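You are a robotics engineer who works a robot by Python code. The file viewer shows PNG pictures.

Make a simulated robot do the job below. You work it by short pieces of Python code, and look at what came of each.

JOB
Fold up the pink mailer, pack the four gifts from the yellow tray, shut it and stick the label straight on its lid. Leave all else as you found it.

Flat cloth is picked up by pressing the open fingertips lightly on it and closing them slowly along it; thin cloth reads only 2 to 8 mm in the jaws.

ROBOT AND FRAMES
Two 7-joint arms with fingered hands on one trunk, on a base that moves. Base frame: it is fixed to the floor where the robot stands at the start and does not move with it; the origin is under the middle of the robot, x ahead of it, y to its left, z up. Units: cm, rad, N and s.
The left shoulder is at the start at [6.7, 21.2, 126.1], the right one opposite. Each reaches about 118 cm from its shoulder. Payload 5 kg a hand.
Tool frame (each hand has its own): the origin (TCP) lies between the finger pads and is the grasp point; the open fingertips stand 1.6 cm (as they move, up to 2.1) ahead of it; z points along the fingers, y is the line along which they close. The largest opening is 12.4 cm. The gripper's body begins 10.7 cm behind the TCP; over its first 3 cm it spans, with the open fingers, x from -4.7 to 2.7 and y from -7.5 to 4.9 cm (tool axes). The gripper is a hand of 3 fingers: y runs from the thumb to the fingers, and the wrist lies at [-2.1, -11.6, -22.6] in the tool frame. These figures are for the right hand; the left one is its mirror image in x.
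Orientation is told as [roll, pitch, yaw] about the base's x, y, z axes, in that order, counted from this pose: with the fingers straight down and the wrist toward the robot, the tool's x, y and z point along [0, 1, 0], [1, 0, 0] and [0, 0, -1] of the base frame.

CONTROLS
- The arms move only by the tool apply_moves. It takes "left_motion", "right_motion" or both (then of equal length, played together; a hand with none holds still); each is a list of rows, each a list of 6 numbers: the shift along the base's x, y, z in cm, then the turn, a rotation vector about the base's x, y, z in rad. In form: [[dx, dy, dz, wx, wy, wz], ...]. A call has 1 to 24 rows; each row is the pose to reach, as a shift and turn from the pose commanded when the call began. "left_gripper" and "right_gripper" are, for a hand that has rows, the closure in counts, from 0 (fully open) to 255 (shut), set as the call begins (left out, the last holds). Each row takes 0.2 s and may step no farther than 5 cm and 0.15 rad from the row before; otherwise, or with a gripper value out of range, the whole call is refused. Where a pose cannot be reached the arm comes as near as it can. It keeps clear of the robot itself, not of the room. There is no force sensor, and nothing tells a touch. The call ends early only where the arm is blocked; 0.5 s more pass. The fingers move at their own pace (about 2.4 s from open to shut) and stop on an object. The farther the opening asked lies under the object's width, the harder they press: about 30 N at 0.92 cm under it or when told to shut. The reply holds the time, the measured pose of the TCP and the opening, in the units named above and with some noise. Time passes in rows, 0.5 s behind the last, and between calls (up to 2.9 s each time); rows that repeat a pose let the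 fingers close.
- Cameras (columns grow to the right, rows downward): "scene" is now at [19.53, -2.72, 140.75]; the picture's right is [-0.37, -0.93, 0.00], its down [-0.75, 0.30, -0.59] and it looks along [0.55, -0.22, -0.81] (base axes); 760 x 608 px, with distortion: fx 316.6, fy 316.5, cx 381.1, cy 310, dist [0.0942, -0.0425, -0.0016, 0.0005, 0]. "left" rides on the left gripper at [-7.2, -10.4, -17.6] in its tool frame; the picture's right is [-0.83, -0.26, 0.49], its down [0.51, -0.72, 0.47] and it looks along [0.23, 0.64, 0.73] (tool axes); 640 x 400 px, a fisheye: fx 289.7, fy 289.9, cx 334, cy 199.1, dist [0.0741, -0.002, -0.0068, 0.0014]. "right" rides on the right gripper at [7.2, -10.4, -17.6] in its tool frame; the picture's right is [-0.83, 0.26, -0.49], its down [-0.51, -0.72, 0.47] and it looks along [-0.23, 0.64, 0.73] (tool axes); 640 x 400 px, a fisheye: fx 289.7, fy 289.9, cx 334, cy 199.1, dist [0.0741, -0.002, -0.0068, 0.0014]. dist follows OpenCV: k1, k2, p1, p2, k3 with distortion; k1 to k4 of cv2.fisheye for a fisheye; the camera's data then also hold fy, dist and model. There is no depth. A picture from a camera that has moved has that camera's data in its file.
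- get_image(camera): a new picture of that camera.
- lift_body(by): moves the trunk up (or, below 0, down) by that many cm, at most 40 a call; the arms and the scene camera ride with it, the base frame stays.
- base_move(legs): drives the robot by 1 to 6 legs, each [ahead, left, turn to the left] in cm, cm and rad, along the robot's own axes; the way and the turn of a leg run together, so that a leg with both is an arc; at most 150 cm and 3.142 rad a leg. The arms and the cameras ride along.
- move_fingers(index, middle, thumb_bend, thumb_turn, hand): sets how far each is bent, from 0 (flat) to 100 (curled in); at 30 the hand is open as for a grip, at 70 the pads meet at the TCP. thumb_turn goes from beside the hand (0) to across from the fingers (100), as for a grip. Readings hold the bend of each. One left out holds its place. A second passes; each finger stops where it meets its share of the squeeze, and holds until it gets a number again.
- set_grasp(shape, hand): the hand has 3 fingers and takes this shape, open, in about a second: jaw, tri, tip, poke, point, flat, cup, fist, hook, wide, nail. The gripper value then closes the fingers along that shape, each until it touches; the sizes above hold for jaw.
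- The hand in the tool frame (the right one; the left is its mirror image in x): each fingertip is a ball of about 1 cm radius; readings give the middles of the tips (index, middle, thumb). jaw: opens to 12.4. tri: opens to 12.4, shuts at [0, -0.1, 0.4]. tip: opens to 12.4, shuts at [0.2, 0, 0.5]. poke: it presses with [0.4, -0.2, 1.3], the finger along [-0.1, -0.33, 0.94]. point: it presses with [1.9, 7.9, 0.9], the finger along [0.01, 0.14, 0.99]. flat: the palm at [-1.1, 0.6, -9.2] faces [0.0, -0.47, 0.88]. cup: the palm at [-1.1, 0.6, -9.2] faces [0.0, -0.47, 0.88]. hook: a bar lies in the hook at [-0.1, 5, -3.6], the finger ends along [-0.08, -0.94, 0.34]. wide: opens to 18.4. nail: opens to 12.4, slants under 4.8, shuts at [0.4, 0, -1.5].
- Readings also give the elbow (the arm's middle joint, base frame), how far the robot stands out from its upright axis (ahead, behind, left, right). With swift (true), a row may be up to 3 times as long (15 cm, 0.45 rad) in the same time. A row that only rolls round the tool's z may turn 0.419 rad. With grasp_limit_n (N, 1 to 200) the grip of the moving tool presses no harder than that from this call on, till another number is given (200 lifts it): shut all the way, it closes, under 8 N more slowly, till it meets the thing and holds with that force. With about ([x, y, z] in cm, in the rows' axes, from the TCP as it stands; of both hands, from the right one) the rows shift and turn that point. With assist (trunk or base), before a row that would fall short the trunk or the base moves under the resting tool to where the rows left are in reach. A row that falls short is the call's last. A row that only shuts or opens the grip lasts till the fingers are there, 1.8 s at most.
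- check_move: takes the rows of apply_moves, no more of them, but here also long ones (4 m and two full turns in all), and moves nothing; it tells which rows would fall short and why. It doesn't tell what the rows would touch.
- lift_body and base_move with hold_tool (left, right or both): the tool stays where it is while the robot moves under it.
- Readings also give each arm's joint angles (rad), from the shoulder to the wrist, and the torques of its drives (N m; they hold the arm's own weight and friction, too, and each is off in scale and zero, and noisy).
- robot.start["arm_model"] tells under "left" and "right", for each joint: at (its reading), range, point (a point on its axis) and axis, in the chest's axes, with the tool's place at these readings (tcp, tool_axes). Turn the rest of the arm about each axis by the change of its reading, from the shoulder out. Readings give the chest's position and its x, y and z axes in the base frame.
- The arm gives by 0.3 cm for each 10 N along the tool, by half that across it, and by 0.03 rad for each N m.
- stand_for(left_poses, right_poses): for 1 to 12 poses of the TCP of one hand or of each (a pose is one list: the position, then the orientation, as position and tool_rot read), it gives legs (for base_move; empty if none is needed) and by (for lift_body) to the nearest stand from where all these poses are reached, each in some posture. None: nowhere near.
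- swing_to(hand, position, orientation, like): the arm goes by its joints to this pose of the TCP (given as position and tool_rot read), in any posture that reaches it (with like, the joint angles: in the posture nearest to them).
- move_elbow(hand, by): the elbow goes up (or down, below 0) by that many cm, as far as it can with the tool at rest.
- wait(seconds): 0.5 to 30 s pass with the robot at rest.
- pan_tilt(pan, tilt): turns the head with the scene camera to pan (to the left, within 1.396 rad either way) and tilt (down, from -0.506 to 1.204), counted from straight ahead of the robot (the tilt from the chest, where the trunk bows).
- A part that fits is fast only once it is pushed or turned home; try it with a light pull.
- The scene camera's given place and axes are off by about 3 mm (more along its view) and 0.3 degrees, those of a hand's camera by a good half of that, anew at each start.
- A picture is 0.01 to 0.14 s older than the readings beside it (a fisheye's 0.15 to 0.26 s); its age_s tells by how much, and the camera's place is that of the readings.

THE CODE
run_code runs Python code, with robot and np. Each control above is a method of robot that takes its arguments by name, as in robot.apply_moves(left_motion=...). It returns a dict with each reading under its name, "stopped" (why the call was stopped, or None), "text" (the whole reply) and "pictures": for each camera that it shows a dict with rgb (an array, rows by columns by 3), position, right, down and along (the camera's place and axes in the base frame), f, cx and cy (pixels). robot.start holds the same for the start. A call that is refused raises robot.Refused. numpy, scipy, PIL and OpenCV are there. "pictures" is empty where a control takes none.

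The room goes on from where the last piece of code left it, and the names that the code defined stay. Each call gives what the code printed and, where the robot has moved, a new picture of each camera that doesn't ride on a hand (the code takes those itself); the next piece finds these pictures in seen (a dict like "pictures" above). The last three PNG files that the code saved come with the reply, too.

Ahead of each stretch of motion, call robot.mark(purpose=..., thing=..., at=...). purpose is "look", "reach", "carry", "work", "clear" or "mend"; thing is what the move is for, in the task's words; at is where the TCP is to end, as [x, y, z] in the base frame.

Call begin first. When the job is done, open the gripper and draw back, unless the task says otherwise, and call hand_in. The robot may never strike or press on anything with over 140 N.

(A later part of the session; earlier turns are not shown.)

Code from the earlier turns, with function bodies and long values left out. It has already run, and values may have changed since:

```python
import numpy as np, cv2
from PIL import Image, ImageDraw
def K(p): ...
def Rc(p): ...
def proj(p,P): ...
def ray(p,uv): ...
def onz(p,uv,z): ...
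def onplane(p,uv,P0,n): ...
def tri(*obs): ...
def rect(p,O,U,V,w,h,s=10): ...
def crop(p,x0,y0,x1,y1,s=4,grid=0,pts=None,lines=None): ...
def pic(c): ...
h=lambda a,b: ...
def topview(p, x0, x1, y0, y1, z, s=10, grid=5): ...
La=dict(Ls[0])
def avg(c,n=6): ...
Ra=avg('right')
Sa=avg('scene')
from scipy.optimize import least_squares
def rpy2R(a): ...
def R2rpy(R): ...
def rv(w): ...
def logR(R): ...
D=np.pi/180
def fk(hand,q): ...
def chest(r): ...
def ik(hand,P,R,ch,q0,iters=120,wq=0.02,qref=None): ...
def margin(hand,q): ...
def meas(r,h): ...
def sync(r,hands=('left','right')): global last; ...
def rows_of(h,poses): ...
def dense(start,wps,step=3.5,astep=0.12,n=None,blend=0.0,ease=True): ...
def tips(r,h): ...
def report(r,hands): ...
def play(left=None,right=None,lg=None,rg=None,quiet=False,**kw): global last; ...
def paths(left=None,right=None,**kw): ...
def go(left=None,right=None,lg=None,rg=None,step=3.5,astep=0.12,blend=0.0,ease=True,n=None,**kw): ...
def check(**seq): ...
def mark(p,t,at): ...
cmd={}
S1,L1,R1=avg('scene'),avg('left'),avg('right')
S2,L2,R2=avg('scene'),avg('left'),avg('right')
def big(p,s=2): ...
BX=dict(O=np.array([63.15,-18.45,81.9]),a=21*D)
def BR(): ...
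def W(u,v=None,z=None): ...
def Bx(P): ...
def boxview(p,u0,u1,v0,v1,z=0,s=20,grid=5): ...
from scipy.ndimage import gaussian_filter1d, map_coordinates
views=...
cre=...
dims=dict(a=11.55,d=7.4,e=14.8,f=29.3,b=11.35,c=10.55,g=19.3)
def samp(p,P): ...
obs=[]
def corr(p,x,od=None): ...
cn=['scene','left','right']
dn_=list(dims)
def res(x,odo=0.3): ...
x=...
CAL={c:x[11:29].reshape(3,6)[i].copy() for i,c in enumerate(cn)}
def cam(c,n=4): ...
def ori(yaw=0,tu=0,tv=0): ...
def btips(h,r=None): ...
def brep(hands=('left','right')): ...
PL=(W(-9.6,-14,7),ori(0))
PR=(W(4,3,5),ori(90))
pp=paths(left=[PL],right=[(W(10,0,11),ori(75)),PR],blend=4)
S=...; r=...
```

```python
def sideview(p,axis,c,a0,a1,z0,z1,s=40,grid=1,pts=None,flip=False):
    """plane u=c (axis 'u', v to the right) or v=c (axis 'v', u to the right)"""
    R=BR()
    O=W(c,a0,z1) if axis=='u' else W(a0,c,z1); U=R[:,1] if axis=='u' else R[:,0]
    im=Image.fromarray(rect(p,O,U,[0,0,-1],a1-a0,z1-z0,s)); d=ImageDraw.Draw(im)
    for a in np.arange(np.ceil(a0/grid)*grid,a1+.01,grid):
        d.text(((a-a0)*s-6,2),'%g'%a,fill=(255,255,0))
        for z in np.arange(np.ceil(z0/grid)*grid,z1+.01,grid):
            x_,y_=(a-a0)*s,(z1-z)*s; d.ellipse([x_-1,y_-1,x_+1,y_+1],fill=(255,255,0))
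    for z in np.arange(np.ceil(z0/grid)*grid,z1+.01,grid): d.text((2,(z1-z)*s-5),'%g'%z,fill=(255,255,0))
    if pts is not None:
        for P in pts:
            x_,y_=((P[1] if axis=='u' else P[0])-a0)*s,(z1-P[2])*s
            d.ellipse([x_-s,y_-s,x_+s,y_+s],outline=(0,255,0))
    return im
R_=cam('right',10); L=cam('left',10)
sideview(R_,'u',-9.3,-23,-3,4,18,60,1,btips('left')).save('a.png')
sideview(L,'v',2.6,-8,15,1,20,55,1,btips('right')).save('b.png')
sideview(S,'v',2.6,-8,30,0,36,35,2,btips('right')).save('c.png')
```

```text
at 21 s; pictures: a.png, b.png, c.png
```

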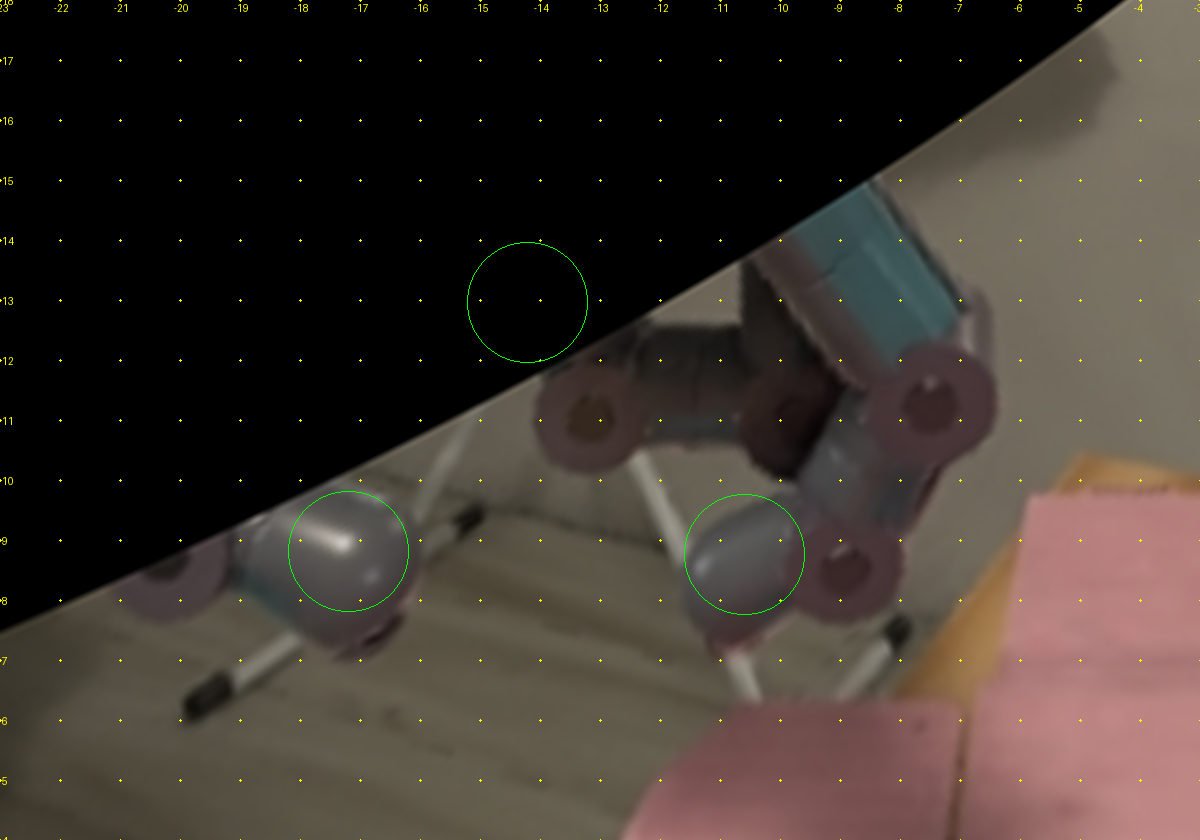

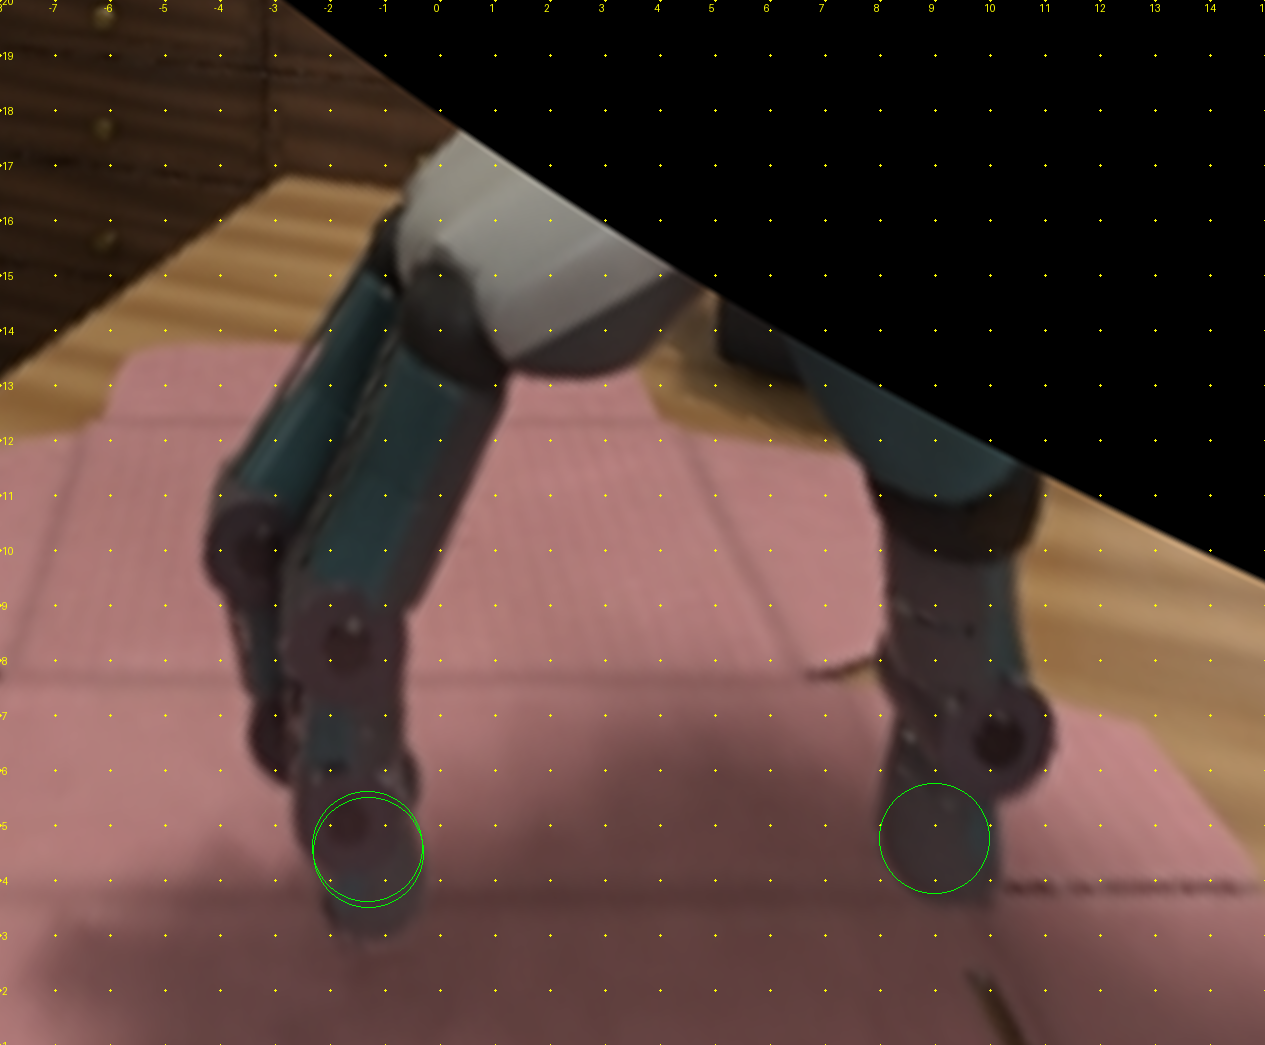

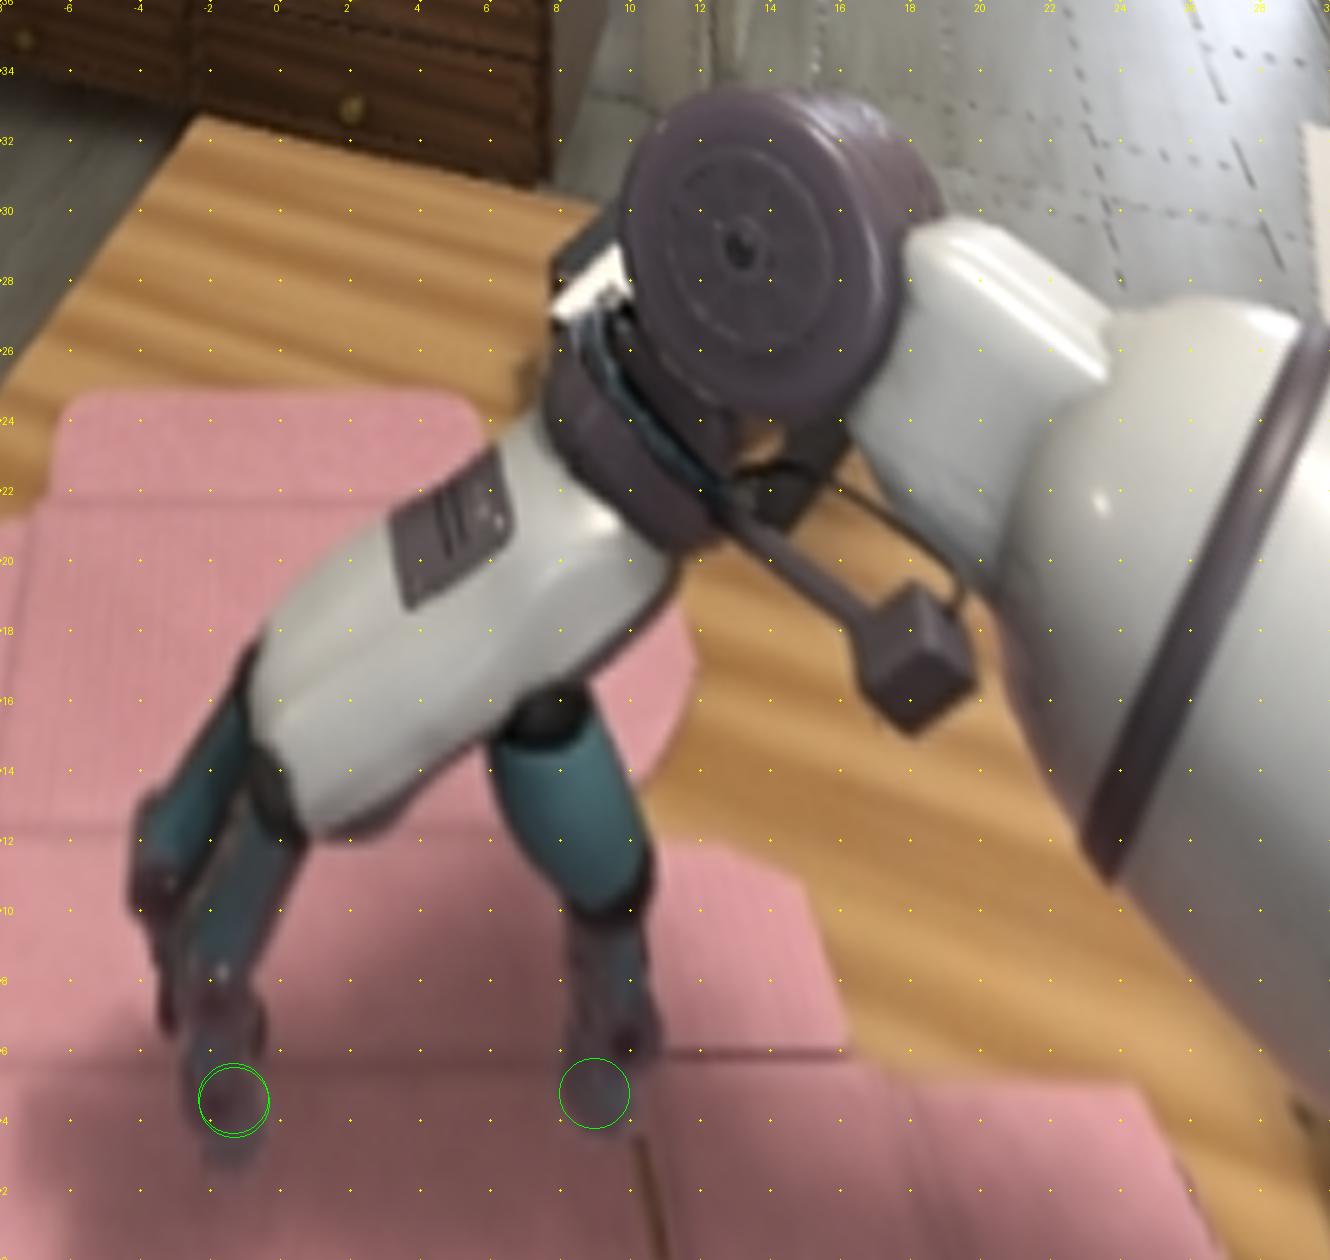

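```python
boxview(L,-20,2,-20,-4,0,55,1).save('a.png')
boxview(views['L2'][0],-32,-6,-18,12,0,40,2).save('b.png')
boxview(views['L1'][0],-32,-6,0,40,0,32,2).save('c.png')
print(last['left_joint angles'],margin('left',np.array(last['left_joint angles'])).round(2))
```

```text
[0.663, 0.415, -0.559, 2.48, 0.098, -1.901, 0.714] [1.81 0.82 2.01 0.03 2.76 0.11 2.29]
at 21 s; pictures: a.png, b.png, c.png
```

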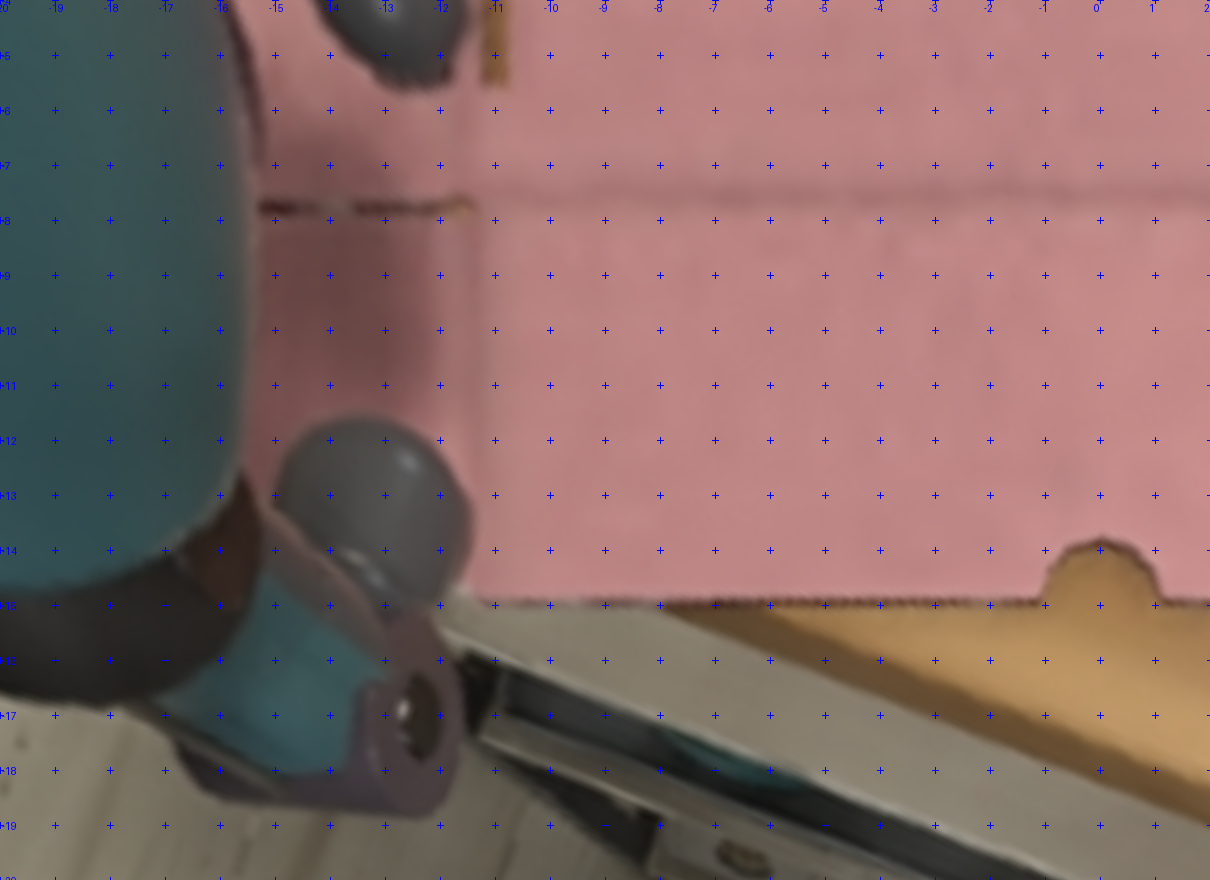

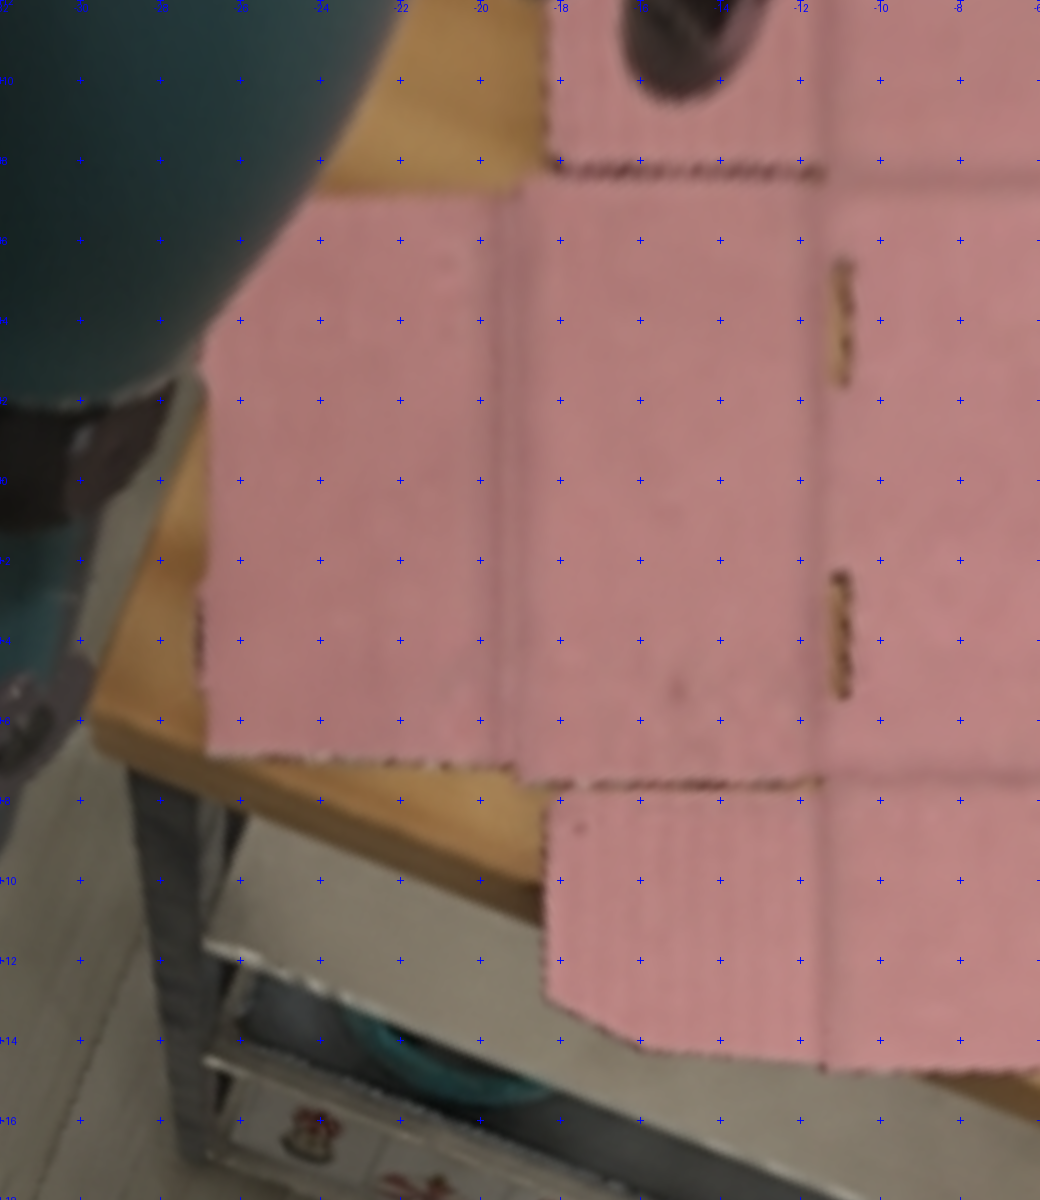

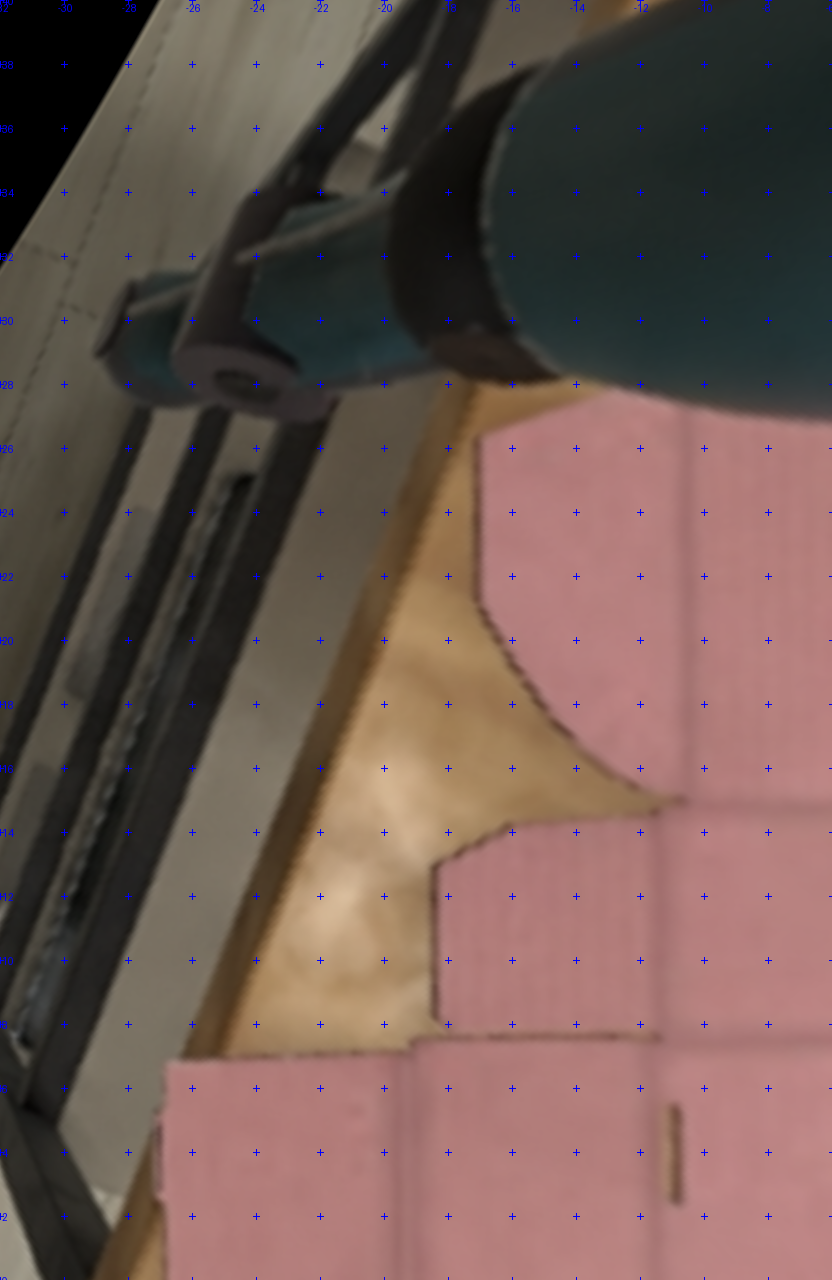

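```python
def tp(tip_b,R,tt): return (W(np.asarray(tip_b,float))-R@np.asarray(tt,float),R)
THL=np.array(last['left_fingertips'][2])
Rl=ori(-21.6)@rv([0,0,0]); Rl=rv(BR()@rv([0,0,-21.6*D])@[30*D,0,0])@ori(-21.6)
wl=[tp([-12.2,-17.0,2.0],Rl,THL),tp([-12.2,-16.7,-1.9],Rl,THL)]
wr=[(W(4,3,2.6),ori(90)),(W(4,3,1.2),ori(90))]
pp=paths(left=wl,right=wr,step=2.0,blend=1)
r=check(**pp)
t0=np.array(last['right_joint torques'])
if not any('short' in k for k in r):
    mark('reach','pink mailer: base and front wall',wl[-1][0])
    r=play(**pp); brep(); print(t0,r['right_joint torques'])
    L,R_=cam('left'),cam('right')
    big(L).save('a.png'); big(R_).save('b.png')
```

```text
left hand would fall short: row 3, 4 (row 3: joint 4 at its end (1 is at the shoulder); short by 0.7 cm and 0.087 rad; another posture of the arm reaches the last pose; with assist the robot looks for a place from which the rows are in reach)
left fingertips at the last pose, as now bent (base frame): [[57.9, -32.1, 83.3], [56.2, -37.3, 85.1], [57.7, -37.8, 80.1]]
right fingertips at the last pose, as now bent (base frame): [[61.1, -16.1, 82.7], [60.2, -14.0, 82.7], [70.3, -11.6, 82.8]]
at 21 s; pictures: scene
```

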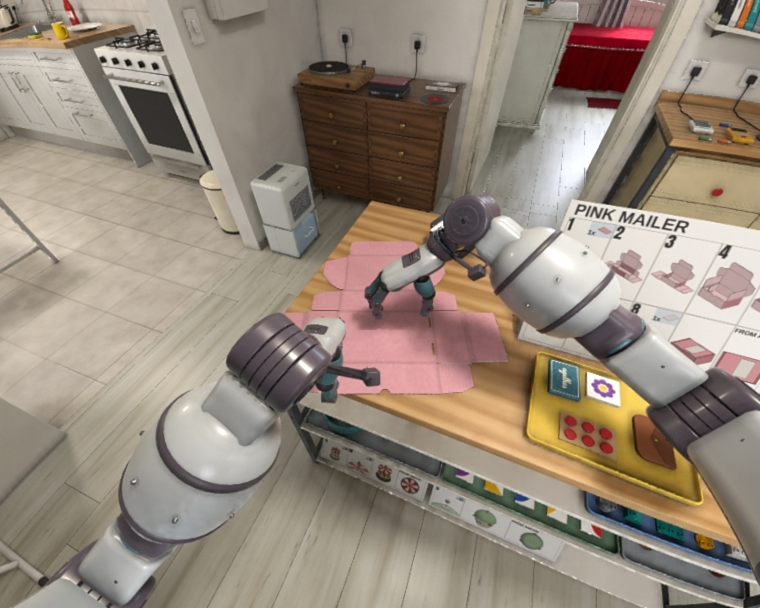

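```python
def sim(h,poses,q0=None,ch_=None,show=True):
    q=np.array(last[h+'_joint angles']) if q0 is None else q0; ch_=ch_ or chest(last); out=[]
    for P,R in poses:
        q,e,pts=ik(h,P,R,ch_,q); out.append(np.r_[e,margin(h,q),pts[3],q])
    o=np.array(out)
    if show: print(h,'maxerr',o[:,0].max().round(2),'min margins',o[:,1:8].min(0).round(2),'elbow end',o[-1,8:11].round(0),'min z',o[:,10].min().round(0))
    return o
def oy(yaw,pitch,roll=0):
    # yaw, then pitch about the hand's own x (positive: wrist lower, fingers ahead), roll about its y
    Rz=BR()@rv([0,0,yaw*D])
    return rv(Rz@[0,roll*D,0])@rv(Rz@[pitch*D,0,0])@ori(yaw)
def farc(phi,rho,u,off=1.25):
    f=phi*D
    return np.array([u,-7.43-rho*np.cos(f)-off*np.sin(f),-0.3+rho*np.sin(f)-off*np.cos(f)])
for yaw,pit in [(-21.6,30),(-21.6,20),(-40,25),(-40,15),(-55,20)]:
    Rl=oy(yaw,pit)
    wl=[tp([-12.2,-16.7,-1.9],Rl,THL),tp([-11.3,-14.15,-1.8],Rl,THL)]+[tp(farc(p,6,-10),Rl,THL) for p in (20,40,60,80,100,115)]
    print(yaw,pit); o=sim('left',dense(cmd['left'],wl)); print(o[:,4].round(2))
```

```text
-21.6 30
left maxerr 0.0 min margins [1.41 0.84 1.99 0.02 2.7  0.16 2.28] elbow end [ 34. -82.  88.] min z 83.0
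[0.03 0.02 0.02 0.03 0.06 0.11 0.16 0.15 0.12 0.13 0.18 0.2 ]
-21.6 20
left maxerr 0.0 min margins [1.51 0.84 1.99 0.03 2.62 0.17 2.29] elbow end [ 35. -79.  88.] min z 83.0
[0.03 0.03 0.04 0.07 0.1  0.15 0.14 0.12 0.15 0.2  0.22]
-40 25
left maxerr 0.0 min margins [1.51 0.83 1.96 0.02 2.29 0.15 2.3 ] elbow end [ 29. -80.  93.] min z 83.0
[0.03 0.02 0.02 0.03 0.05 0.08 0.12 0.17 0.22 0.19 0.18 0.21 0.26 0.28]
-40 15
left maxerr 0.0 min margins [1.59 0.83 1.99 0.03 2.21 0.15 2.3 ] elbow end [ 31. -77.  91.] min z 83.0
[0.03 0.03 0.04 0.06 0.08 0.12 0.16 0.21 0.2  0.19 0.22 0.28 0.3 ]
-55 20
left maxerr 0.0 min margins [1.61 0.83 1.92 0.03 1.87 0.14 2.3 ] elbow end [ 27. -77.  95.] min z 83.0
[0.03 0.03 0.03 0.04 0.05 0.08 0.11 0.14 0.19 0.23 0.28 0.25 0.25 0.3
 0.34 0.36]
at 21 s; pictures: none, as the robot has not moved
```

```python
Rl=oy(-21.6,28)
wl=[tp([-11.3,-17.0,3.2],oy(-10,7),THL),tp([-12.2,-16.8,-1.9],Rl,THL)]
pp=paths(left=wl,right=wr,step=2.0,blend=1)
r=check(**pp)
if not any('short' in k for k in r):
    mark('reach','pink mailer: base and front wall',wl[-1][0])
    r=play(**pp); brep(); print(t0,r['right_joint torques'])
    L,R_=cam('left'),cam('right')
    big(L).save('a.png'); big(R_).save('b.png')
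```

```text
every row is in reach
left fingertips at the last pose, as now bent (base frame): [[57.9, -32.1, 83.1], [56.3, -37.3, 85.1], [57.8, -37.9, 80.1]]
right fingertips at the last pose, as now bent (base frame): [[61.1, -16.1, 82.7], [60.2, -14.0, 82.7], [70.3, -11.6, 82.8]]
left P [ 57.6  -34.34  80.57] rpy [ -0.1 -28.4  89.9] err [-0.01 -0.05  0.36] [ 0.4 -0.1 -0.1] w 4.53 elb [ 37. -95.  89.] marg 0.12
right P [ 65.36 -13.48  83.96] rpy [-5.000e-01 -1.000e-01 -1.587e+02] err [-0.19  0.12  0.82] [ 0.4  0.3 -0.3] w 8.39 elb [114. -28.  97.] marg 0.65
left TCP [-11.02 -13.36  -1.37] cmd [-10.98 -13.32  -1.73] tips [[-9.95, -11.49, 1.42], [-13.36, -15.68, 3.51], [-12.24, -16.84, -1.56]] tool [[-0.3, 3.2, -1.44], [1.31, -0.34, -5.73], [-0.15, -3.33, -1.58]] bend [65.0, 93.0, 47.0, 100.0]
right TCP [3.87 3.18 2.02] cmd [4.  3.  1.2] tips [[-1.09, 2.36, 1.53], [-1.11, 4.65, 1.58], [9.06, 3.15, 1.59]] tool [[0.85, 4.95, 0.49], [-1.44, 4.98, 0.46], [0.01, -5.19, 0.42]] bend [44.0, 44.0, 42.0, 99.0]
[49.66  6.2  11.82  6.25  0.67  0.79 -0.17] [37.63, 6.42, 7.68, 3.9, -0.28, 0.11, -0.35]
at 23 s; pictures: scene, a.png, b.png
```

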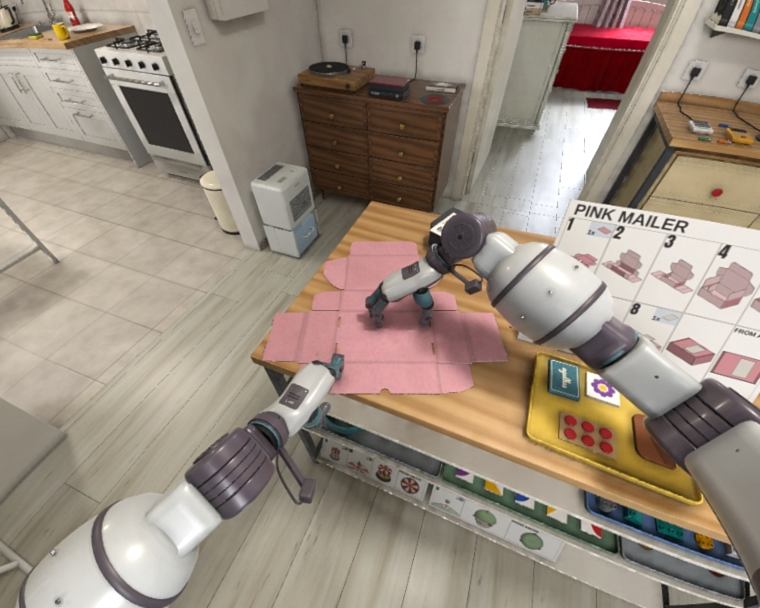

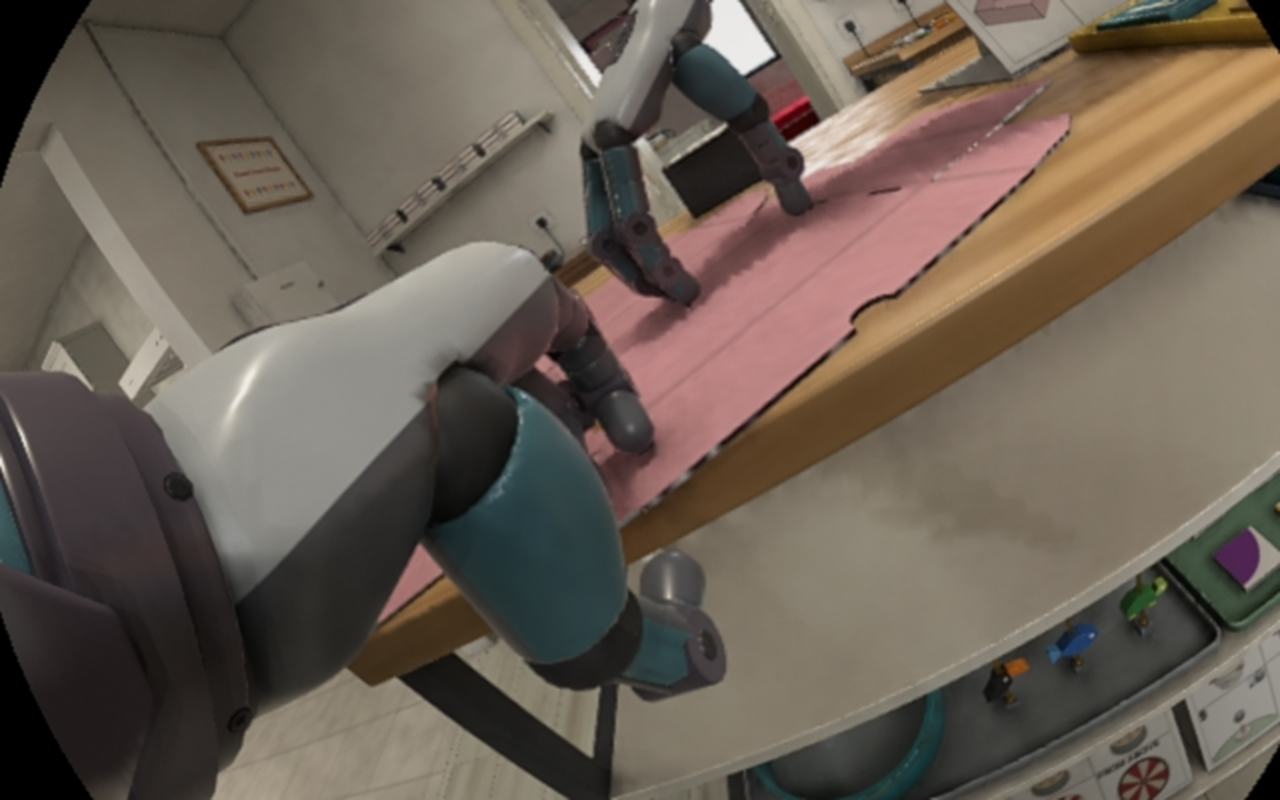

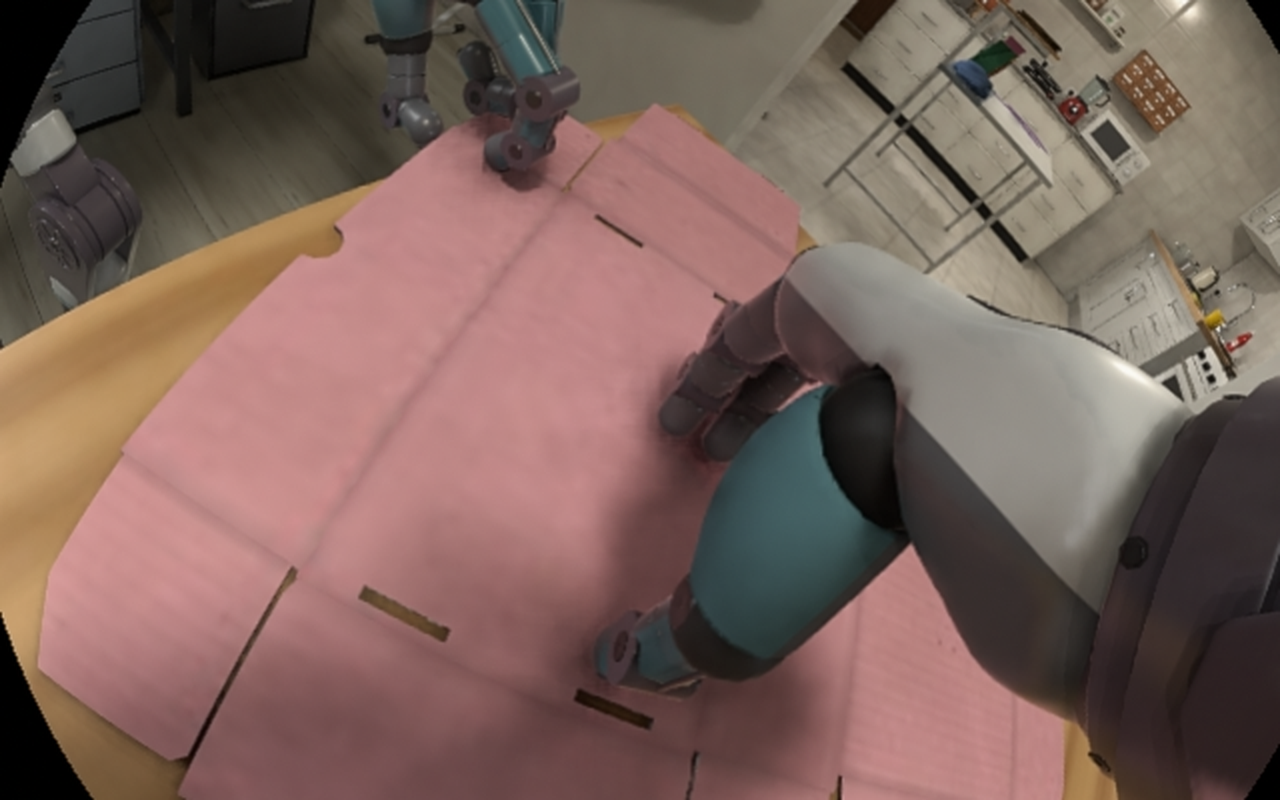

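```python
wl=[tp([-11.7,-15.5,-1.75],oy(-21.6,37),THL),tp([-11.2,-14.15,-1.7],oy(-21.6,38),THL),tp([-11.1,-14.1,-0.6],oy(-21.6,38),THL)]
p1=dense(cmd['left'],wl,step=0.9,astep=0.07,ease=False)
arc=[]
for phi in np.arange(14,110.1,8):
    f=(phi-14)/96
    rho=np.interp(phi,[14,22,40,110],[6.5,6.1,5.6,5.6]); u=np.interp(phi,[14,30,60],[-11,-10.4,-9.5])
    arc.append(tp(farc(phi,rho,u),oy(-21.6+14*f,38-14*f),THL))
r=check(left=p1+arc); print(len(p1+arc))
if not any('short' in k for k in r):
    mark('work','pink mailer: front wall',arc[-1][0])
    r=play(left=p1+arc); brep()
    L,R_=cam('left'),cam('right')
    big(L).save('a.png'); big(R_).save('b.png')
```

```text
every row is in reach
left fingertips at the last pose, as now bent (base frame): [[55.2, -21.6, 90.0], [54.9, -26.9, 92.3], [56.6, -27.5, 87.4]]
19
left P [ 55.59 -24.23  87.38] rpy [ -0.  -23.9 103.8] err [ 0.07 -0.19  0.14] [-0.  -0.  -0.2] w 4.28 elb [ 42. -80.  83.] marg 0.18
left TCP [-9.17 -3.22  5.44] cmd [-9.16 -3.02  5.3 ] tips [[-8.61, -1.04, 8.0], [-10.83, -5.66, 10.54], [-9.39, -6.93, 5.59]] tool [[-0.26, 3.08, -1.43], [1.31, -0.34, -5.73], [-0.29, -3.32, -1.64]] bend [66.0, 93.0, 48.0, 100.0]
right TCP [3.88 3.25 1.99] cmd [4.  3.  1.2] tips [[-0.7, 2.46, 1.55], [-1.0, 4.94, 1.62], [8.36, 3.25, 1.67]] tool [[0.82, 4.58, 0.45], [-1.66, 4.89, 0.38], [-0.02, -4.48, 0.31]] bend [47.0, 45.0, 48.0, 100.0]
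at 27 s; pictures: scene, a.png, b.png
```

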